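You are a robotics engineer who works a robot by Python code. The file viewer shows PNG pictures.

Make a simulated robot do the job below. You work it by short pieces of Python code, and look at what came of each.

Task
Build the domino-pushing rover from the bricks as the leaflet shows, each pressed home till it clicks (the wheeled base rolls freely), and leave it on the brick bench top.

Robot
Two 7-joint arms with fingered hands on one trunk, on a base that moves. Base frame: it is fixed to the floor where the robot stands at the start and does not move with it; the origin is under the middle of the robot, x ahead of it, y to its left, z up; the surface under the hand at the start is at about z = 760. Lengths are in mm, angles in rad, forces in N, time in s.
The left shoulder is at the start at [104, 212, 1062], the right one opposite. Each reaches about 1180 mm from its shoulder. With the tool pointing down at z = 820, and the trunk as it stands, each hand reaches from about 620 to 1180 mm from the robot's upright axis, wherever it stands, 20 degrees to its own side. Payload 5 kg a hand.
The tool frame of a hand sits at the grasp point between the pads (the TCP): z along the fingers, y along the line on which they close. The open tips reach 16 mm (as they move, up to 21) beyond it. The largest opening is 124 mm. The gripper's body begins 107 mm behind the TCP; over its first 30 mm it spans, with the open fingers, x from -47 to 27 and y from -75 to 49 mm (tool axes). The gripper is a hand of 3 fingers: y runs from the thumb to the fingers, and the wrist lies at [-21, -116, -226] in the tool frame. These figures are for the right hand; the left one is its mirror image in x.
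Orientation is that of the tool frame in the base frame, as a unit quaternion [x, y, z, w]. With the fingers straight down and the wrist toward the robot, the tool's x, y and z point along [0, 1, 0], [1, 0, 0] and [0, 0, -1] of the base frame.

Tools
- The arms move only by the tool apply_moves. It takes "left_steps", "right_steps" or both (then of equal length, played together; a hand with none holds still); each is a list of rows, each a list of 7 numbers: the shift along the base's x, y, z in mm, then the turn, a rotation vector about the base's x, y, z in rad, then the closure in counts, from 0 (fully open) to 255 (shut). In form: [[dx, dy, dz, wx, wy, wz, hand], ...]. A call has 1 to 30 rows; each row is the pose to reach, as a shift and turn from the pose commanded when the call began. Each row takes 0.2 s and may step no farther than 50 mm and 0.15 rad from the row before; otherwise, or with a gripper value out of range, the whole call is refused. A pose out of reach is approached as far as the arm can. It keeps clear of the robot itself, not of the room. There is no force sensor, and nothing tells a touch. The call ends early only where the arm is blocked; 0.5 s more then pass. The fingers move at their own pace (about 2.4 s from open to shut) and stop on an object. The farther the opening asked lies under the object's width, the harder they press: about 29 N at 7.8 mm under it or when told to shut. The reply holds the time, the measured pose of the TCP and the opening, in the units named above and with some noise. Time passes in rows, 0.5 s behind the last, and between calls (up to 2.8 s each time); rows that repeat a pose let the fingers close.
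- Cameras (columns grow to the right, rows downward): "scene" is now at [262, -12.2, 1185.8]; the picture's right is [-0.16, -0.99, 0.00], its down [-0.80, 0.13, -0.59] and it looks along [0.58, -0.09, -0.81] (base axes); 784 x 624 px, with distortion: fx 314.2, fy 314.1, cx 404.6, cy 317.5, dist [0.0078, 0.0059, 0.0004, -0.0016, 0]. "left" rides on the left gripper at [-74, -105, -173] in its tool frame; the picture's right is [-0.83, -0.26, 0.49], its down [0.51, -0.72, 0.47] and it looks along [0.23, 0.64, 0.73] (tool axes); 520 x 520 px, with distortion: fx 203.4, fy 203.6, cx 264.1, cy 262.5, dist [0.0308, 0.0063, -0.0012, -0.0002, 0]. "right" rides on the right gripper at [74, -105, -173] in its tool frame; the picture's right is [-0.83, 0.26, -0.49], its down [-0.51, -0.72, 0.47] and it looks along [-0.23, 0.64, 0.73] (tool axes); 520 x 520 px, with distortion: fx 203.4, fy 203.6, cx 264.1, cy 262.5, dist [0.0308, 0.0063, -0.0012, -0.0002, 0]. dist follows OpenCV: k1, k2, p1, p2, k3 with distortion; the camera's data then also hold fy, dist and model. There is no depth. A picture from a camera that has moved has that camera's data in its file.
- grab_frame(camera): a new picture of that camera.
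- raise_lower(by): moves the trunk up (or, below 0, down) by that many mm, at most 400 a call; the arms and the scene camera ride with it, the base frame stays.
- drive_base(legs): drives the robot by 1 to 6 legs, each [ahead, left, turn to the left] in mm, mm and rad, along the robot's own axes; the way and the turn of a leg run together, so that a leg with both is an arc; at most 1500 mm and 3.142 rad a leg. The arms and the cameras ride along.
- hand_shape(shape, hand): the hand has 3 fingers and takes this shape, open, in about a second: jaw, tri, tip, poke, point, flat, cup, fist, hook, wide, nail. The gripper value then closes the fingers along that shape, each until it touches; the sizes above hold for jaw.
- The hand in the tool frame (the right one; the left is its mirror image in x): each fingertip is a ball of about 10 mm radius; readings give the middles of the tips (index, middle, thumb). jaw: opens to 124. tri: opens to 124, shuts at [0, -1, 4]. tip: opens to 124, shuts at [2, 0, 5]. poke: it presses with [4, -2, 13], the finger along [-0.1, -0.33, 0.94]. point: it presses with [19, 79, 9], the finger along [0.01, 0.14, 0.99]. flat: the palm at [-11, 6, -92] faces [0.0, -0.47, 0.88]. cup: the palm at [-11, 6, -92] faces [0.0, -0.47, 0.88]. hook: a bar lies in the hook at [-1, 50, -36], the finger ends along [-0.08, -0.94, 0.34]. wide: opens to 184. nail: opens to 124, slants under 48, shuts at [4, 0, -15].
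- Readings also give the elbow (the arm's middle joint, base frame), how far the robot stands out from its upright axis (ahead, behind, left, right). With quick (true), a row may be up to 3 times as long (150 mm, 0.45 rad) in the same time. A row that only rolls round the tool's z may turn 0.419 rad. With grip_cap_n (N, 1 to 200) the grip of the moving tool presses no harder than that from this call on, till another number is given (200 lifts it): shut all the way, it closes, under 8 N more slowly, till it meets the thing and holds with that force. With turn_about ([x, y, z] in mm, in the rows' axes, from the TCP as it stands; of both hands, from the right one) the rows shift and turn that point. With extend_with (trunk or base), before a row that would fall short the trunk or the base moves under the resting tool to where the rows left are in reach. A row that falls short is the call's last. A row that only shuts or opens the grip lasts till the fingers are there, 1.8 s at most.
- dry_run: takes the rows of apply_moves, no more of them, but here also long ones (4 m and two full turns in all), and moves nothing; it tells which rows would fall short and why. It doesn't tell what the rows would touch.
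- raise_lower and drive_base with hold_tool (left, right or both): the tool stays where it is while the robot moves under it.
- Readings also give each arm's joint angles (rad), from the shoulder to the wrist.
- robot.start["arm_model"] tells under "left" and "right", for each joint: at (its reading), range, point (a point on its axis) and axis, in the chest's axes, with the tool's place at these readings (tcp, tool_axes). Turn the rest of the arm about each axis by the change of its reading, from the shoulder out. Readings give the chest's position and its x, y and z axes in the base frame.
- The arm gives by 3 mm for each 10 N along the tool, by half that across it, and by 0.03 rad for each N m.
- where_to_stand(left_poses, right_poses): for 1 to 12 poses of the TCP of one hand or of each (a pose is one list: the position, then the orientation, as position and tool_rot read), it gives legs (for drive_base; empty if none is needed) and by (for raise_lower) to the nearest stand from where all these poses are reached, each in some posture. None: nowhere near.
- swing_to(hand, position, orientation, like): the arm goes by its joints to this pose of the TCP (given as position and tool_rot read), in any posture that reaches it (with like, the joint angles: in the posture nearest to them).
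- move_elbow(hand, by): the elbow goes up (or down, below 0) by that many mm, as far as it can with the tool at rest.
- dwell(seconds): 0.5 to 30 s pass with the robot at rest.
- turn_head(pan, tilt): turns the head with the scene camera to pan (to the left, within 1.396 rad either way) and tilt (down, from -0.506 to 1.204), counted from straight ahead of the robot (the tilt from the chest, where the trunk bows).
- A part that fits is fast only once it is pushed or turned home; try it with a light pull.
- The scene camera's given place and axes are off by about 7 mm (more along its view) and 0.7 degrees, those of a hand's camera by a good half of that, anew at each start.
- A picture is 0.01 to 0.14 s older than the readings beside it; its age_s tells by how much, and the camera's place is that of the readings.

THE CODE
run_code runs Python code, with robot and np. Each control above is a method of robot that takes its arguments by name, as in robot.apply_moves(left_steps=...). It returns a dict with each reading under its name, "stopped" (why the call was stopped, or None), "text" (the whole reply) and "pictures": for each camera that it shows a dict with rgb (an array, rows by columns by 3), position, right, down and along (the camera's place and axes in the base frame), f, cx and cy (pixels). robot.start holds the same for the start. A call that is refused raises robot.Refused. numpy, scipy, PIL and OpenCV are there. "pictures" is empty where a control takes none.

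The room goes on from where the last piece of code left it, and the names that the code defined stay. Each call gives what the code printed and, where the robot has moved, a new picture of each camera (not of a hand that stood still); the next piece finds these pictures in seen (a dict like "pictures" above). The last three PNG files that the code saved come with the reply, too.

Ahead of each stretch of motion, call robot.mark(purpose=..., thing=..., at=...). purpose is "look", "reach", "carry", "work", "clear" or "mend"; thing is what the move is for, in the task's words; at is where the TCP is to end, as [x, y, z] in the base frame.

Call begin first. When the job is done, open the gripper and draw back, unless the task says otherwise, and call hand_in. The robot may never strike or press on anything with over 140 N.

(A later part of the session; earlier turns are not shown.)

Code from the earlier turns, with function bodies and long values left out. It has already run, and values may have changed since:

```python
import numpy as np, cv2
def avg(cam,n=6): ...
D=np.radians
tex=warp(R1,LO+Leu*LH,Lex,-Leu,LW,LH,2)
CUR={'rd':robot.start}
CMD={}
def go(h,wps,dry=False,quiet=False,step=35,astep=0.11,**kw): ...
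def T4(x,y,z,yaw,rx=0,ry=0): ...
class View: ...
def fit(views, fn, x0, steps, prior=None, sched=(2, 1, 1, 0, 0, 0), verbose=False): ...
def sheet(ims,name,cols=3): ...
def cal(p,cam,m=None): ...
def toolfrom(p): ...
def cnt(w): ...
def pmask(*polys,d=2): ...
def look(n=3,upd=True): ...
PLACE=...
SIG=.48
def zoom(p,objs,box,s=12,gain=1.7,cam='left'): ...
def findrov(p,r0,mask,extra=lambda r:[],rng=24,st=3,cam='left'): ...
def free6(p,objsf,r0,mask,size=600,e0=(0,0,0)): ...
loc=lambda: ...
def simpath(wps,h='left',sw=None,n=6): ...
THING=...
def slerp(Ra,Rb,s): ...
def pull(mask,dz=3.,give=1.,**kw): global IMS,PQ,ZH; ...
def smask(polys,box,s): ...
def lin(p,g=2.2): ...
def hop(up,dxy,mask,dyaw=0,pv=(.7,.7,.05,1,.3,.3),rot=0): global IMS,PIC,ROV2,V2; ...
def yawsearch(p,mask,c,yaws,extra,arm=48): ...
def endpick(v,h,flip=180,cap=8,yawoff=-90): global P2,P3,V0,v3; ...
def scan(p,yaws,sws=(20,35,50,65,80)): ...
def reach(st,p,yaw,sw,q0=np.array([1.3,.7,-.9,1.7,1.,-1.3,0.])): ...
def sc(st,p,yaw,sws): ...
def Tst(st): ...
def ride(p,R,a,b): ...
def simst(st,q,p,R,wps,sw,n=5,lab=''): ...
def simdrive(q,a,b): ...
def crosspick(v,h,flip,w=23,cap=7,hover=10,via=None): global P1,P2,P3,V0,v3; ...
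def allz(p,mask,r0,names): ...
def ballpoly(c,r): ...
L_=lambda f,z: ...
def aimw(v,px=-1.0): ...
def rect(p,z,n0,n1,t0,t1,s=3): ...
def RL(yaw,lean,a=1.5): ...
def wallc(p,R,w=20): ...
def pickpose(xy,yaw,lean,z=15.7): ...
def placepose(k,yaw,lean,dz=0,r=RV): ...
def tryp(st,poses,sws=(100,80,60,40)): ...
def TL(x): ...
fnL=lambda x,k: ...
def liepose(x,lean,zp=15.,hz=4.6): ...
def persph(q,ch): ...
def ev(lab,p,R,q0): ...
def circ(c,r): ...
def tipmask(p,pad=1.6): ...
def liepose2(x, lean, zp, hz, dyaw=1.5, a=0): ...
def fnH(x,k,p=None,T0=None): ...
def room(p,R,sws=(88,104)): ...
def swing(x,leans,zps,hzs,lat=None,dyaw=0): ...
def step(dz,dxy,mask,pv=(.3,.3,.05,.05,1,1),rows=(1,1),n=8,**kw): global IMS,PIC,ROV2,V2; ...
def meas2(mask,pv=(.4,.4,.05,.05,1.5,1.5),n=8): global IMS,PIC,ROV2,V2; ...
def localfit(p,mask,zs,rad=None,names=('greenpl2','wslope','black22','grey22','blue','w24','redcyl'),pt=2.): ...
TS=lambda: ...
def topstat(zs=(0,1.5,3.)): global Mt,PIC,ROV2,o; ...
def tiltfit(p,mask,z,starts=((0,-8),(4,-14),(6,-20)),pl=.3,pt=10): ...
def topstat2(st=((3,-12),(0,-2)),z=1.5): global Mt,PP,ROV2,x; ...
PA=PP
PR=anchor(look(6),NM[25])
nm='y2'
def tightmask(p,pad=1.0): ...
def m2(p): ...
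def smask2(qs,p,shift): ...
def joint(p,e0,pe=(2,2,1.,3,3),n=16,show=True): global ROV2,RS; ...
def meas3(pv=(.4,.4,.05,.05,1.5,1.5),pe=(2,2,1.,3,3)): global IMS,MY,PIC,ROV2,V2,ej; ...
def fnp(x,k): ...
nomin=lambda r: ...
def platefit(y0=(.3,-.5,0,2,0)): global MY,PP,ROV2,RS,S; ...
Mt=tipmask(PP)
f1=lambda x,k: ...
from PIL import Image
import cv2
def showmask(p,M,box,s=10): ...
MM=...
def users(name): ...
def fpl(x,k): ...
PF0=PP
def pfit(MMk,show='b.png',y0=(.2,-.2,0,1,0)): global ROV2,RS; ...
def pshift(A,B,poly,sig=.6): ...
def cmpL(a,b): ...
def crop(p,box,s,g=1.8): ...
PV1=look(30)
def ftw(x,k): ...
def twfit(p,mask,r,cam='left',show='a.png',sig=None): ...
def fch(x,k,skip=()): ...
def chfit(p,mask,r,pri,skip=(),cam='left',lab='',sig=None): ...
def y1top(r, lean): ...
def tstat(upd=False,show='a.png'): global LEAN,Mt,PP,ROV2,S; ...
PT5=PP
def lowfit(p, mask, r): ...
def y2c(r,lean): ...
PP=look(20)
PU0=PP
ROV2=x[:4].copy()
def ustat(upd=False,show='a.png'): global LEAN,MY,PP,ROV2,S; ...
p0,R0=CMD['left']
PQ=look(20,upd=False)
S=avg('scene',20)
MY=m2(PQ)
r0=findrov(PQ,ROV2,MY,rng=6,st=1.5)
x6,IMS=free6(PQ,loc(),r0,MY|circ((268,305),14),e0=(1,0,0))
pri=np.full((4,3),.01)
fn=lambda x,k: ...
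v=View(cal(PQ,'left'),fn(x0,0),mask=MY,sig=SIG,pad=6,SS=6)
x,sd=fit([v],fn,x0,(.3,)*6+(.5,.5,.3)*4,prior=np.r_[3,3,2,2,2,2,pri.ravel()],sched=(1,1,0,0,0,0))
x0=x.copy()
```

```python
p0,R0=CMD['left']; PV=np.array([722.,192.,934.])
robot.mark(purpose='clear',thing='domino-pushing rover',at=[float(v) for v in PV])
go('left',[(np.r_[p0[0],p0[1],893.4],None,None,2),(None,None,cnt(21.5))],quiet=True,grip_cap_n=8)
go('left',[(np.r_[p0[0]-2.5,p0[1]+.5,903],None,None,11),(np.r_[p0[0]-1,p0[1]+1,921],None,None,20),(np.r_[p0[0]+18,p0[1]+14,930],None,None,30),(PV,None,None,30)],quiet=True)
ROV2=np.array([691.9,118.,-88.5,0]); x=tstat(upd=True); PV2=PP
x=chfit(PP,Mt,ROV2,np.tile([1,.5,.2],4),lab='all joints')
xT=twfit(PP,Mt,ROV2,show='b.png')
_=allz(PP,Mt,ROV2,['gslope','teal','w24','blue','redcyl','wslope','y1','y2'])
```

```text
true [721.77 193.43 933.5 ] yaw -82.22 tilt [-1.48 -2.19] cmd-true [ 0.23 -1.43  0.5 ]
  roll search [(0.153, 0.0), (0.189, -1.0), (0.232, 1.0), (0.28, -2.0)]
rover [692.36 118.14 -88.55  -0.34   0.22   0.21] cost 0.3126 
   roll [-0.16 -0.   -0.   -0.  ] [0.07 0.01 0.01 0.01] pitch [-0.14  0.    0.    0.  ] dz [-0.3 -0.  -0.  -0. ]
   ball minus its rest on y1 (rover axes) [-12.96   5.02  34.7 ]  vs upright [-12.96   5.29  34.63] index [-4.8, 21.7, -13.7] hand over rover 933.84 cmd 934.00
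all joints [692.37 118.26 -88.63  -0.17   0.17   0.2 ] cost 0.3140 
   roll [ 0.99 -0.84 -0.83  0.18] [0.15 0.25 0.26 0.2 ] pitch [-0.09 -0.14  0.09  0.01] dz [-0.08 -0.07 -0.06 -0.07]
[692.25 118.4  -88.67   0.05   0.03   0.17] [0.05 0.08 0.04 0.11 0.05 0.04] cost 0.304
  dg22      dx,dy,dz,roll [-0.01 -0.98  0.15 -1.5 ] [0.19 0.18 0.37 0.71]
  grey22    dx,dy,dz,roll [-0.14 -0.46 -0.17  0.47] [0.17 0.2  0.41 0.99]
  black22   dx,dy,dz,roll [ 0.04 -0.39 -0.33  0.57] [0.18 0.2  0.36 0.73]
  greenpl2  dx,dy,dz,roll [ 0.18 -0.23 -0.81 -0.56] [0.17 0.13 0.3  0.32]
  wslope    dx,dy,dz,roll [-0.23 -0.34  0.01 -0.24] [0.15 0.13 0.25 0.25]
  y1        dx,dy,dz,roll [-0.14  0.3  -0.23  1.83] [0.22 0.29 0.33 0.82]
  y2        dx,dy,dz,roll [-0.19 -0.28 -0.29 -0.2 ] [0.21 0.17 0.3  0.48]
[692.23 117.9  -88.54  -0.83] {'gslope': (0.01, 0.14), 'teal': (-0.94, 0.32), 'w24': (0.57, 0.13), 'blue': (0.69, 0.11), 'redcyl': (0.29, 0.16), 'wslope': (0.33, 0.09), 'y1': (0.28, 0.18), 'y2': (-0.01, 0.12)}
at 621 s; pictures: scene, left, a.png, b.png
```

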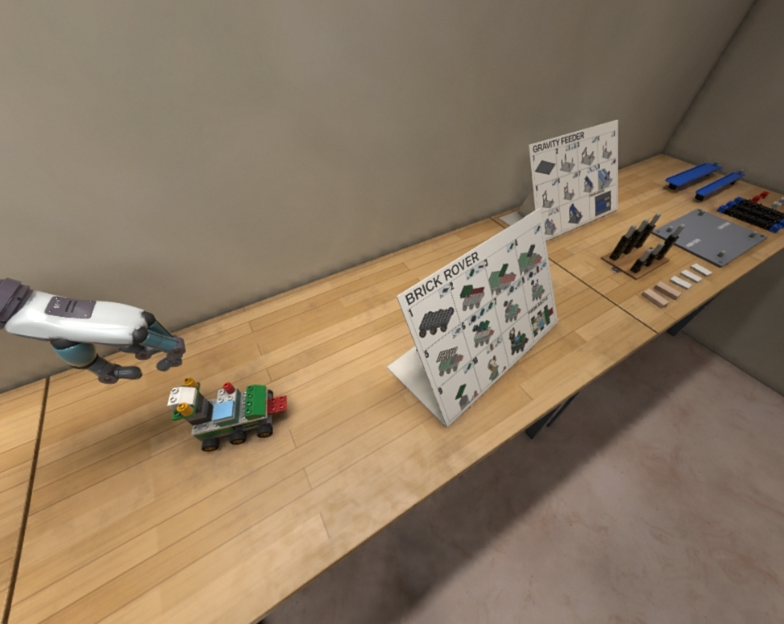

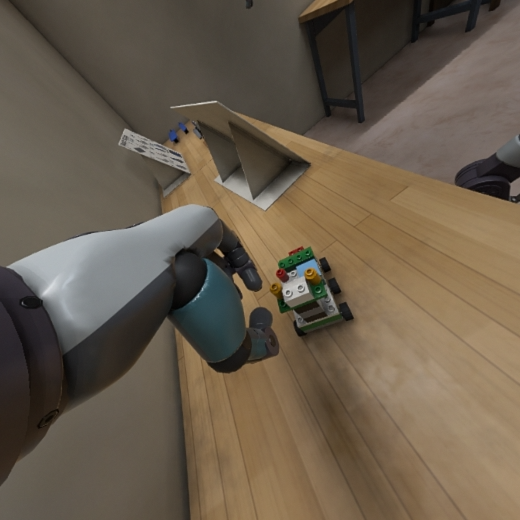

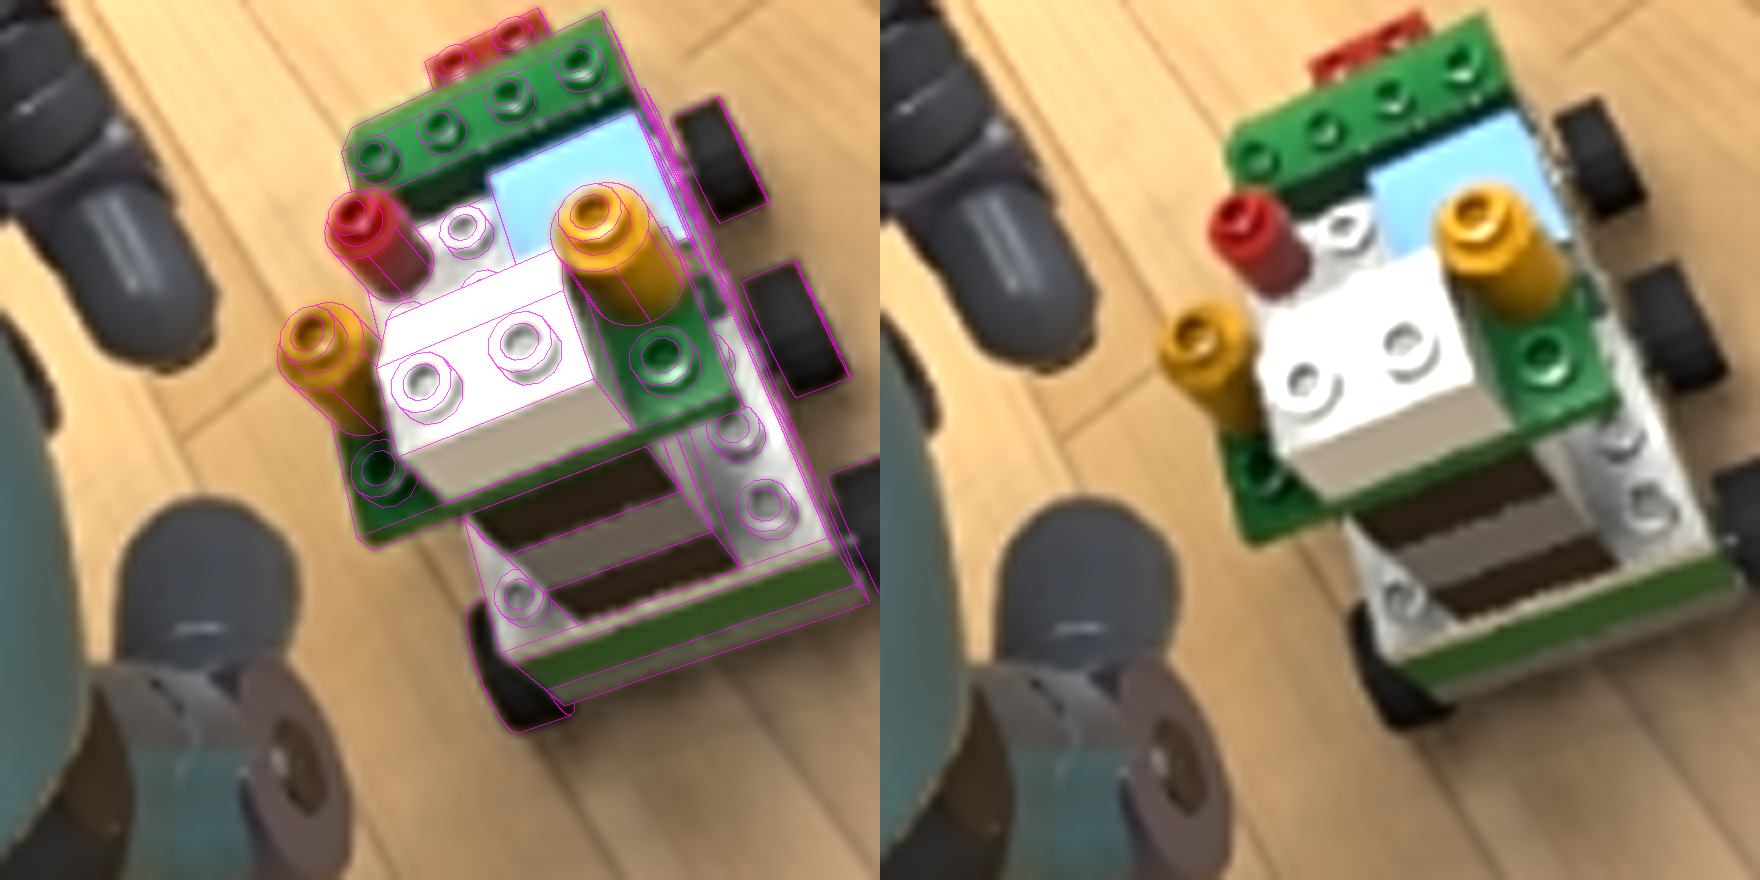

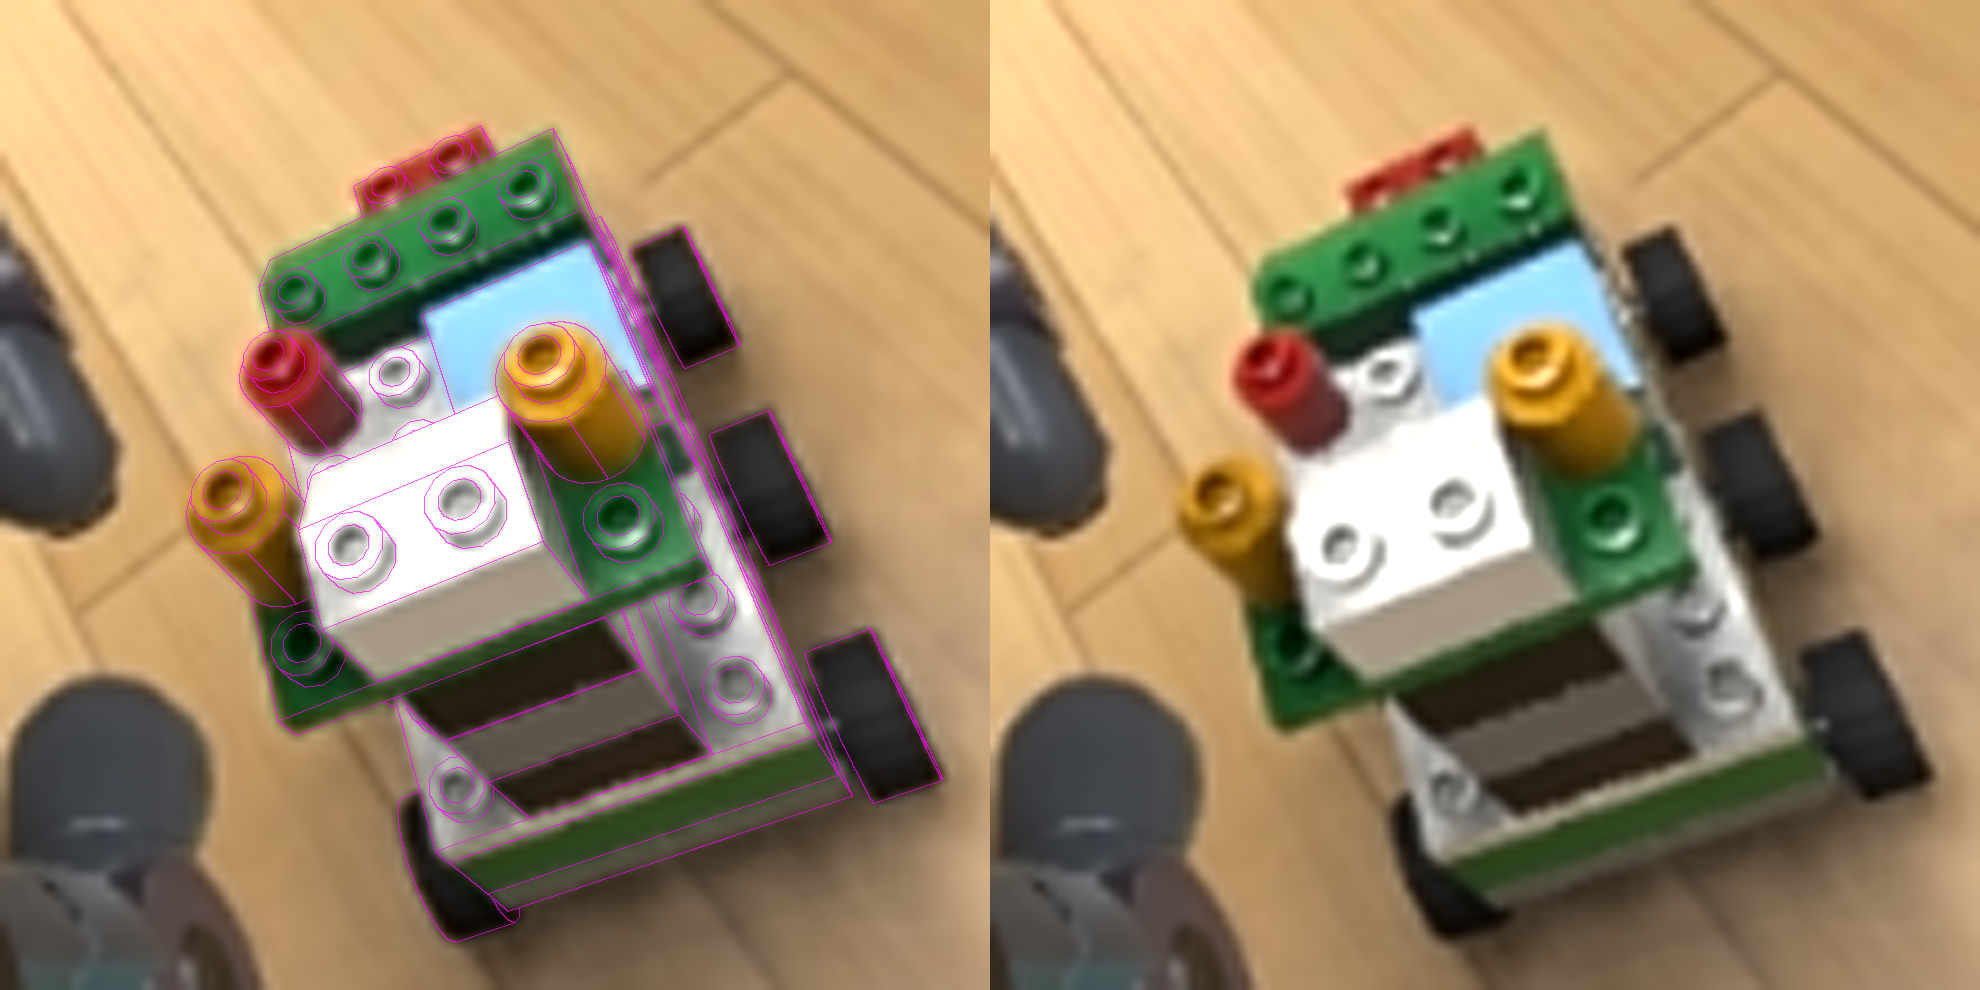

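```python
VW=[(PU0,MM,[692.47,116.19,-88.59,0]),(PF0,MM,[691.86,121.46,-89.27,.8]),(PT5,None,[692.02,117.02,-88.65,-.26]),(PV2,None,[692.36,118.14,-88.55,-.3]),(PV1,None,[691.06,123.24,-88.8,1.07]),(PA,None,[690.84,122.08,-89.33,.47]),(PR,None,[692.13,122.33,-89.27,.23])]
NS=['gslope','w24','blue','redcyl']
for (p,Mk,r),lab in zip(VW,['PU0','PF0','PT5','PV2','PV1','PA','PR']):
    Mk=(tipmask(p,2)|pmask([(235,322),(250,328),(272,322),(283,345),(275,362),(235,362)]).astype(np.uint8)) if Mk is None else Mk
    sk=('y2',) if lab in('PA','PR') else ()
    def fn(x,k):
        o=fch(np.r_[x[:4],0,0,x[4],np.zeros(11)],0,sk)
        return [(n,T@T4(0,0,x[5+NS.index(n)],0) if n in NS else T) for n,T in o]
    x0=np.r_[r,0,np.zeros(4)]; x0[4]={'PU0':-.75,'PF0':1.05,'PT5':-.7,'PV1':1.4}.get(lab,0)
    v=View(cal(p,'left'),fn(x0,0),mask=Mk,sig=SIG,pad=6,SS=6)
    x,sd=fit([v],fn,x0,(.3,)*4+(.5,)+(.3,)*4,prior=np.r_[3,3,2,1.5,2,2,2,2,2],sched=(1,0,0,0,0))
    print(lab,'dz %.2f lean %.2f'%(x[3],x[4]),{n:'%.2f±%.2f'%(a_,b_) for n,a_,b_ in zip(NS,x[5:],sd[5:])})
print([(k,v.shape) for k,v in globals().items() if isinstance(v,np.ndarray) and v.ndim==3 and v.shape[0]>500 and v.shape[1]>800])
```

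```text
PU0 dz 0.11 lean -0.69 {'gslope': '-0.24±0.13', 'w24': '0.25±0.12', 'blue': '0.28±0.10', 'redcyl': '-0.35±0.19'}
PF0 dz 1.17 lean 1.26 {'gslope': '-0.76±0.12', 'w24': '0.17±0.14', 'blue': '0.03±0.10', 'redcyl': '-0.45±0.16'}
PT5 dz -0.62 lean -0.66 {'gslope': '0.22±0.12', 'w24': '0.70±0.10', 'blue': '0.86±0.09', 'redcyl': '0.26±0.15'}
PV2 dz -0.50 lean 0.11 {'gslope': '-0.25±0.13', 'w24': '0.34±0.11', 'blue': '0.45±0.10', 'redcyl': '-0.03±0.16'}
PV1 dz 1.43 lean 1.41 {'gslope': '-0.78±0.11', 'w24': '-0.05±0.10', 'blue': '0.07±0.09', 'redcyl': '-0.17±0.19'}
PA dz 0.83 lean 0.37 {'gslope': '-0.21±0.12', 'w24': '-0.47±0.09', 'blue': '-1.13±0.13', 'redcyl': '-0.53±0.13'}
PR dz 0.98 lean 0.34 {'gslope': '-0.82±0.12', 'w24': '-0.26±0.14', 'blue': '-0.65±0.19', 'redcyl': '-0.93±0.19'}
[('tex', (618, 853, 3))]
at 621 s; pictures: none, as the robot has not moved
```

```python
T_=np.asarray(tex,np.float32); T_=T_*(255 if T_.max()<=1.5 else 1)
Image.fromarray(np.clip(cv2.resize(T_,None,fx=2.2,fy=2.2,interpolation=cv2.INTER_CUBIC),0,255).astype(np.uint8)).save('a.png')
Image.fromarray(crop(S,(155,365,300,465),9,1.15)).save('b.png')
```

```text
at 621 s; pictures: a.png, b.png
```

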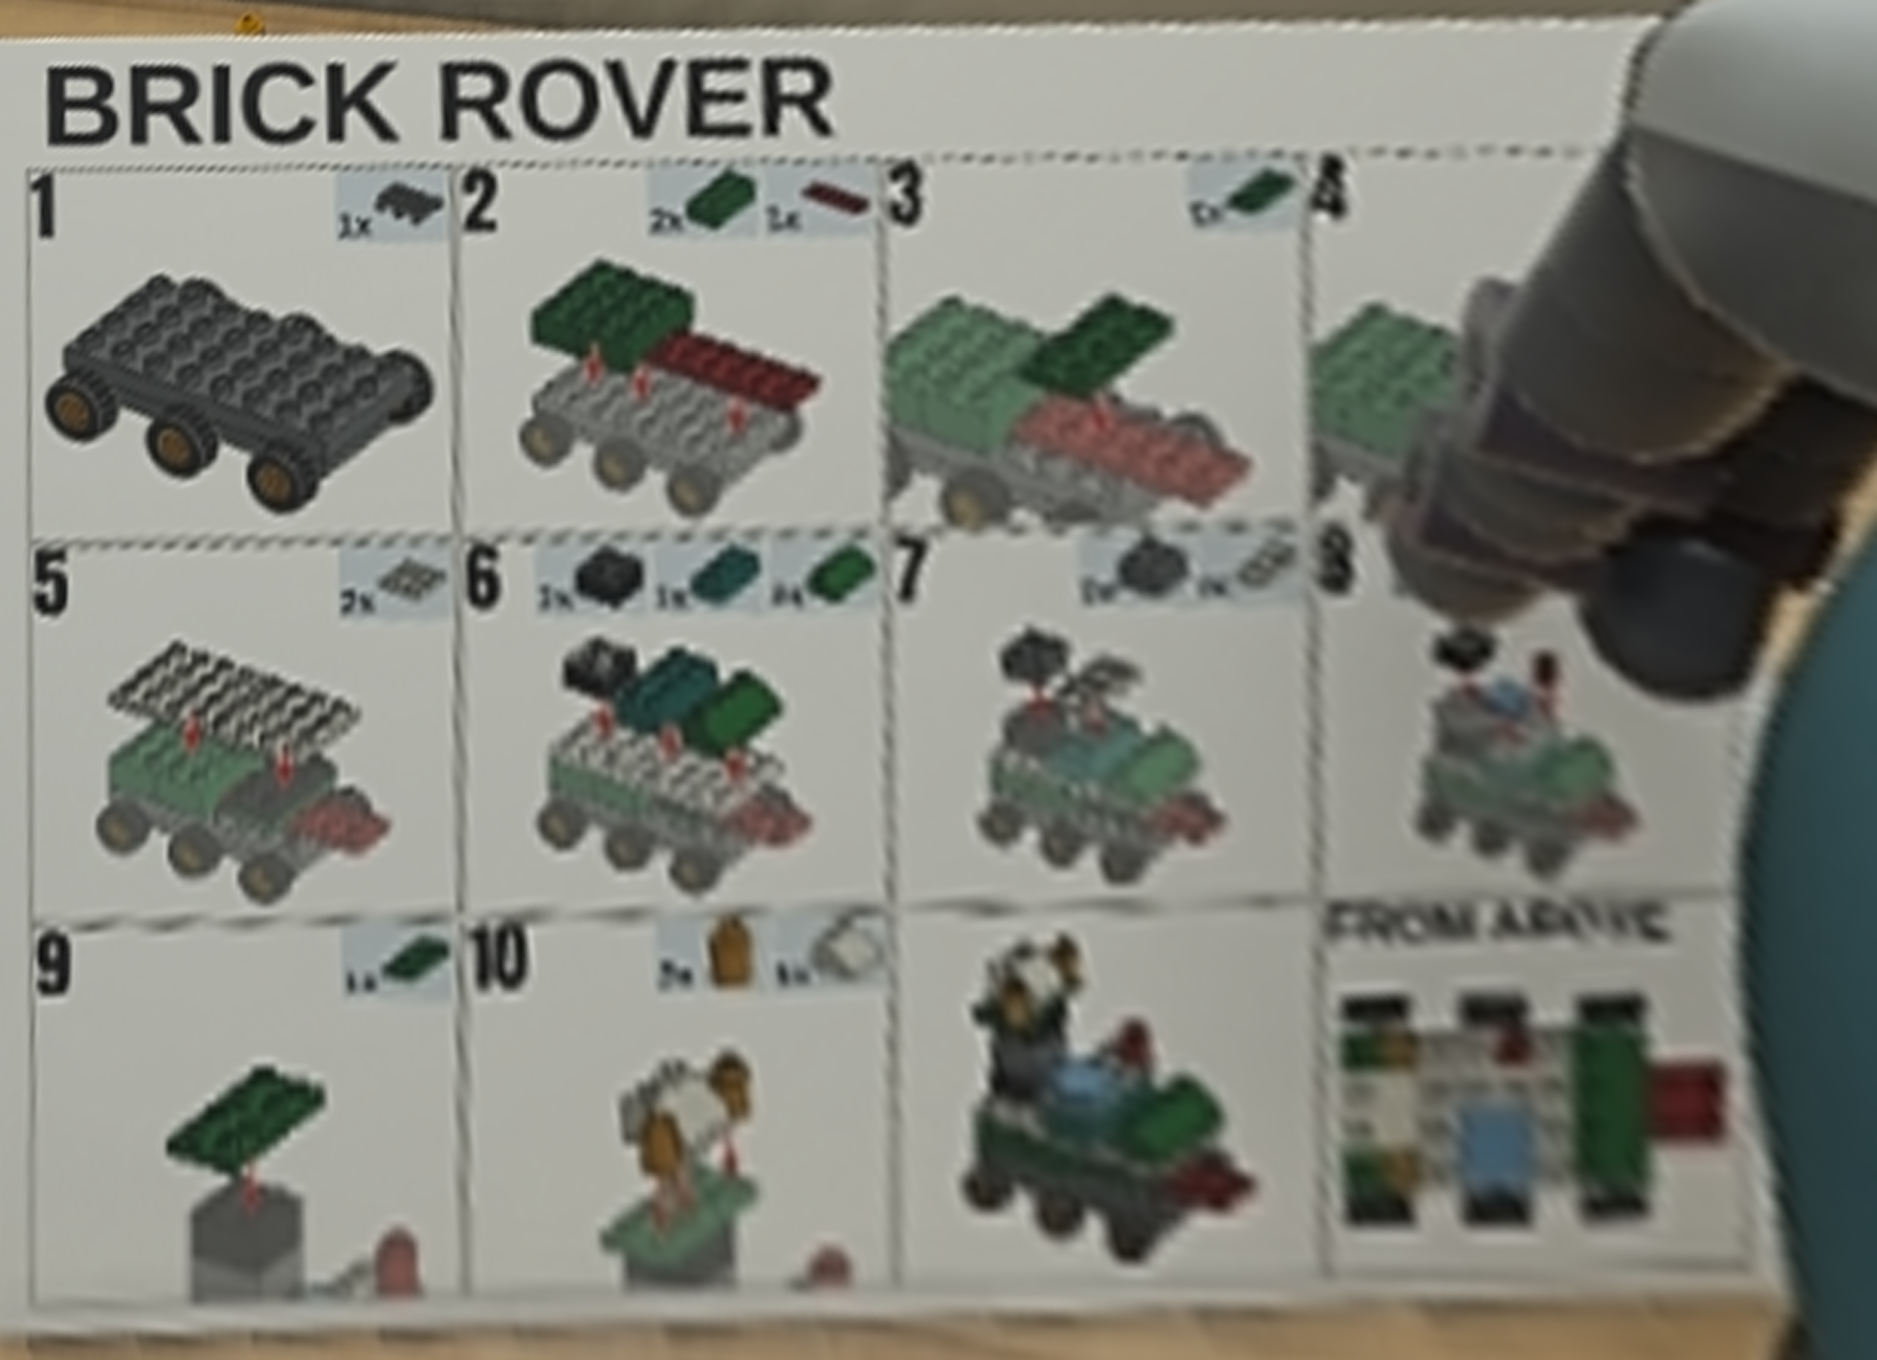

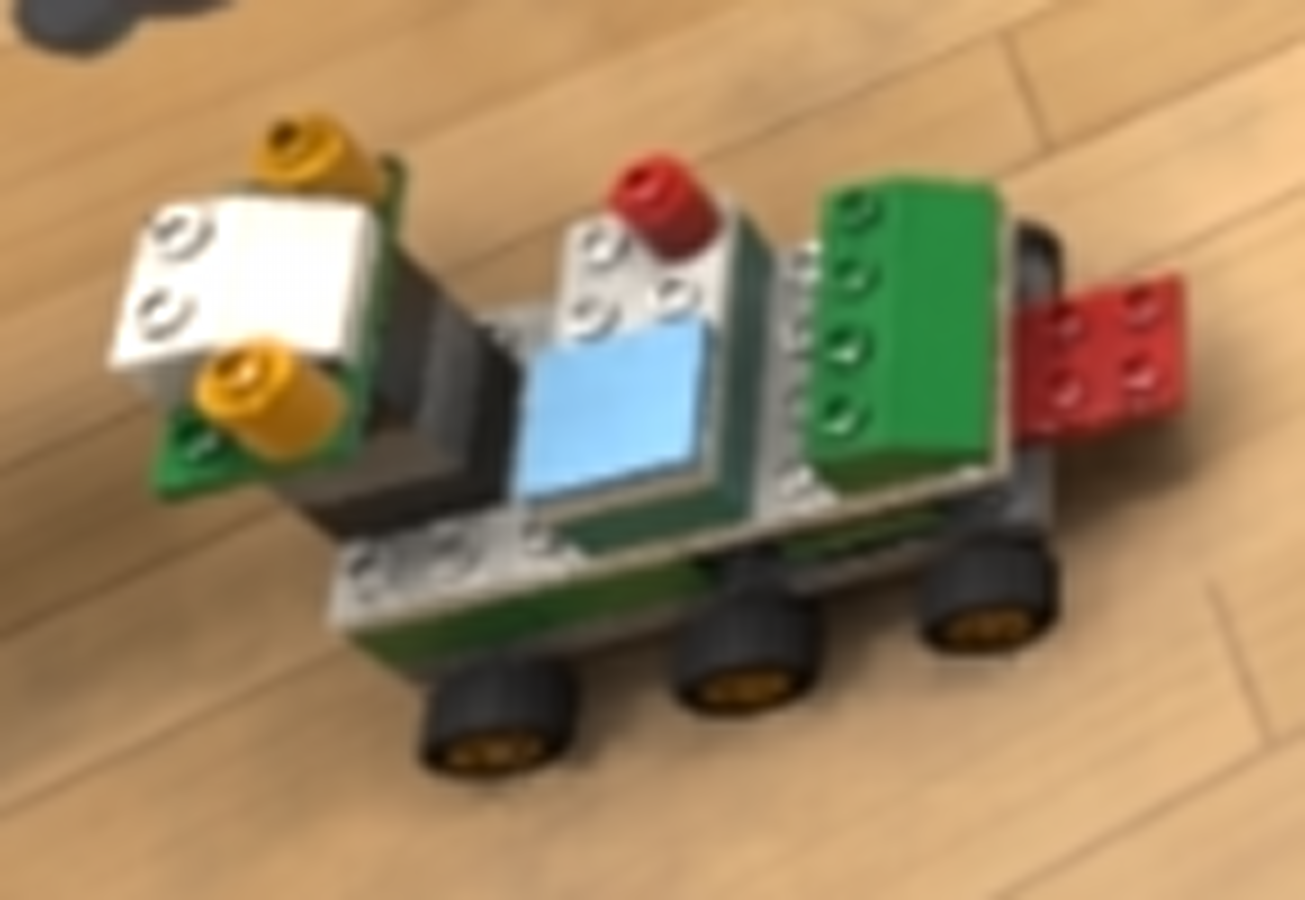

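```python
p0,R0=CMD['left']; print(p0, CUR['rd']['left_position'])
PE=np.array([630.,265.,1030.]); Re=RL(-70,0)
simpath([(p0+[-15,15,35],slerp(R0,Re,.2)),(PE,Re)])
robot.mark(purpose='clear',thing='domino-pushing rover',at=[float(v) for v in PE])
go('left',[(p0+[-15,15,35],slerp(R0,Re,.2),cnt(40),30),(PE,Re,0,25)],quiet=True,grip_cap_n=200)
PP=look(10); S=avg('scene',20)
rd=CUR['rd']; print({k:rd[k] for k in ('stopped','left_position','left_width','right_position','right_width')})
Image.fromarray(crop(S,(155,365,300,465),8,1.15)).save('b.png')
```

```text
[722. 192. 934.] [721.3, 193.4, 934.3]
  sim [707. 207. 969.] True [ 1.72  1.96 -1.52  2.2   2.11 -0.87 -0.98] sw 102 leaf/wall/bench/rover [336. 160. 344. 235.]
  sim [ 630.  265. 1030.] True [ 1.7   2.28 -1.44  2.35  2.19 -0.88 -0.97] sw 104 leaf/wall/bench/rover [358. 187. 384. 279.]
  true [ 628.15  263.81 1027.9 ] yaw -70.09 tilt [ 0.77 -1.51] cmd-true [1.85 1.19 2.1 ]
{'stopped': None, 'left_position': [627.5, 264.1, 1027.8], 'left_width': 62.9, 'right_position': [478.3, -983.3, 1039.5], 'right_width': 123.8}
at 636 s; pictures: scene, left, b.png
```

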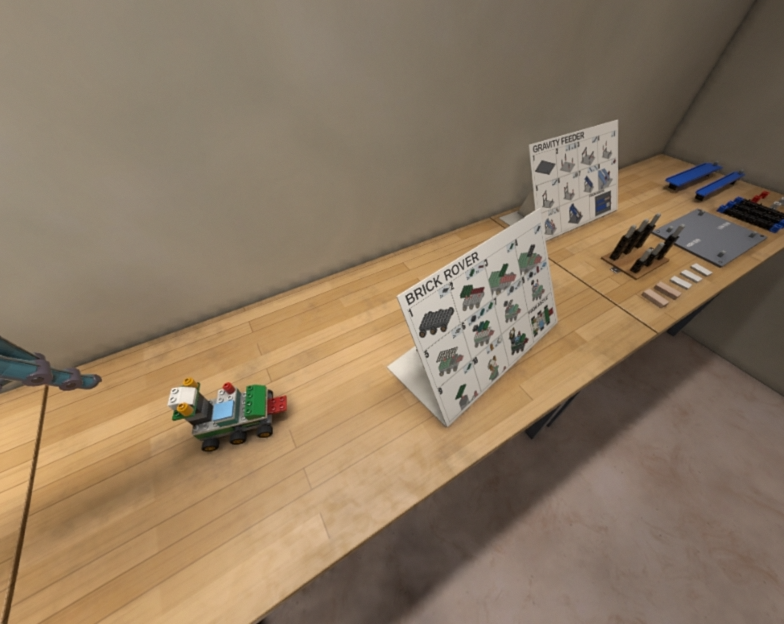

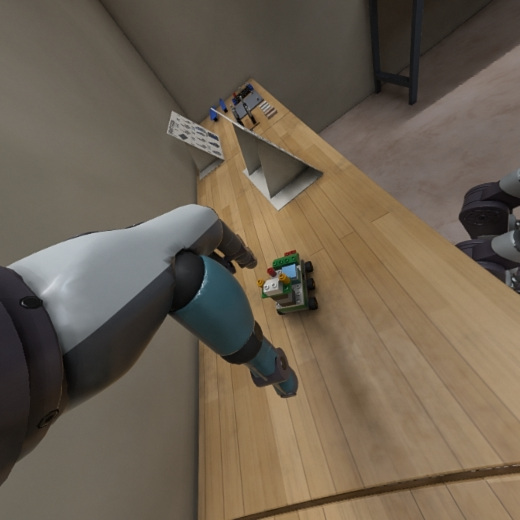

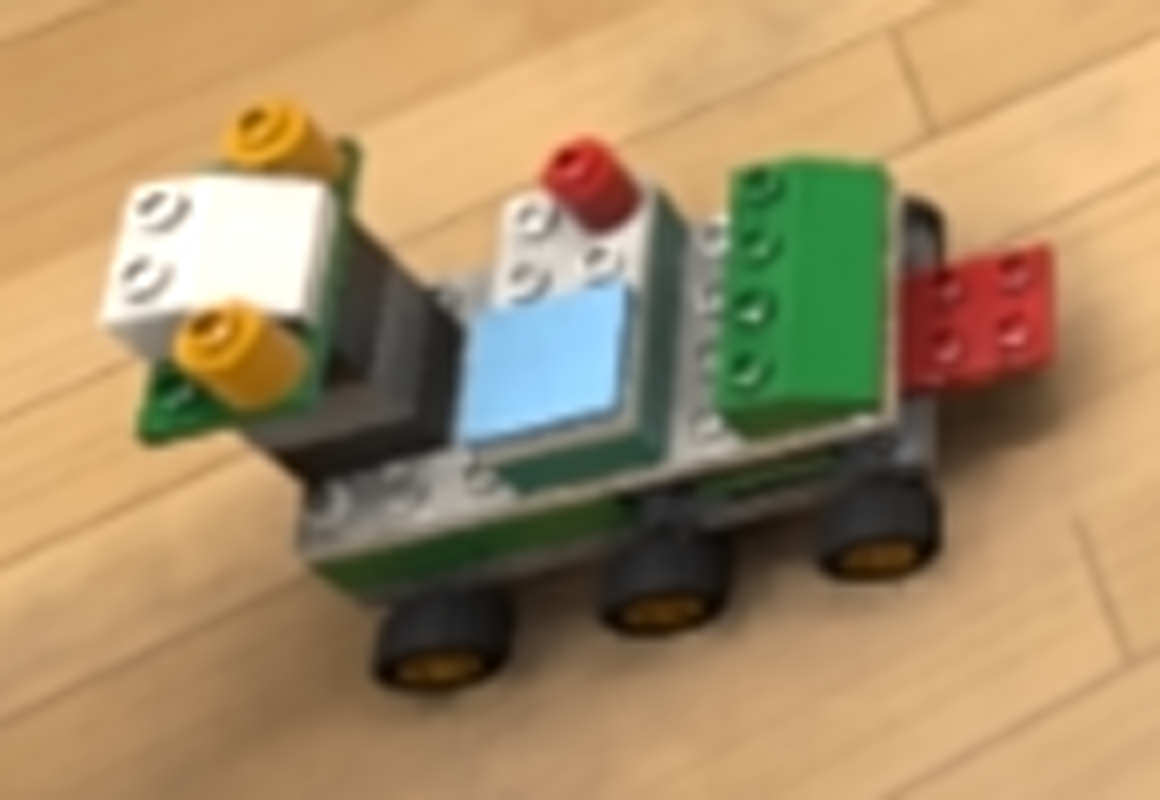

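```python
print(CUR['rd']['text'][:1500]); print('t',CUR['rd']['t'],'cmd',CMD['left'][0], CUR['rd'].get('cmd'))
g=robot.grab_frame(camera='left'); print([k for k in g]); print({k:g[k] for k in g if k in('t','left_width','left_fingertips','left_position')}); print(g['text'][:600])
Image.fromarray(np.asarray(g['pictures']['left']['rgb'],np.uint8)).save('a.png')
```

```text
t: 622.8
left_position: [627.5, 264.1, 1027.8]
left_tool_rot: [0.985, 0.173, 0.005, 0.015]
left_width: 62.9
left_shape: nail
left_fingertips: [[0.2, 43.0, -0.1], [12.0, -4.2, -57.3], [1.6, -43.0, -2.2]]
left_joint angles: [1.745, 2.278, -1.47, 2.349, 2.166, -0.899, -0.951]
left_elbow: [209.9, 568.0, 1337.7]
right_position: [478.3, -983.3, 1039.5]
right_tool_rot: [0.867, 0.485, 0.072, 0.093]
right_width: 123.8
right_shape: jaw
right_fingertips: [[9.5, 70.7, 4.1], [-16.6, 72.1, 5.6], [-0.1, -72.1, 2.1]]
right_joint angles: [0.234, 1.408, 0.321, 1.667, -1.852, 0.819, -2.927]
right_elbow: [-66.1, -720.2, 1182.4]
left joints allow a turn about the tool's z of: [2.793, -0.524]
trunk travel left (down, up): [-451.0, 113.0]
robot x, y, heading: [145.7, -63.2, -0.434]
stands out: [781.0, 288.0, 719.0, 794.0]
chest position: [186.2, -83.4, 1265.5]
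chest axes: [[0.8165, -0.3818, -0.4331], [0.4237, 0.9058, 0.0002], [0.3923, -0.1837, 0.9013]]
head pan, tilt: [0.201, 0.848]
t 622.8 cmd [ 630.  265. 1030.] {'left': (array([ 630.,  265., 1030.]), array([[ 0.94,  0.34,  0.01],
       [ 0.34, -0.94, -0.02],
       [ 0.  ,  0.03, -1.  ]])), 'right': (array([ 478.9, -982.5, 1039.6]), array([[ 0.52,  0.83,  0.21],
       [ 0.85, -0.51, -0.09],
       [ 0.03,  0.23, -0.97]]))}
['stopped', 'text', 'taken', 'pictures']
{}
taken
at 638 s; pictures: a.png
```

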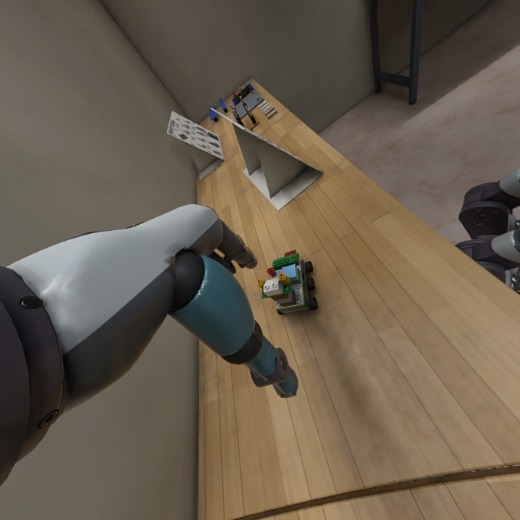

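Request:
hand_in()

```text
Handed in.
```

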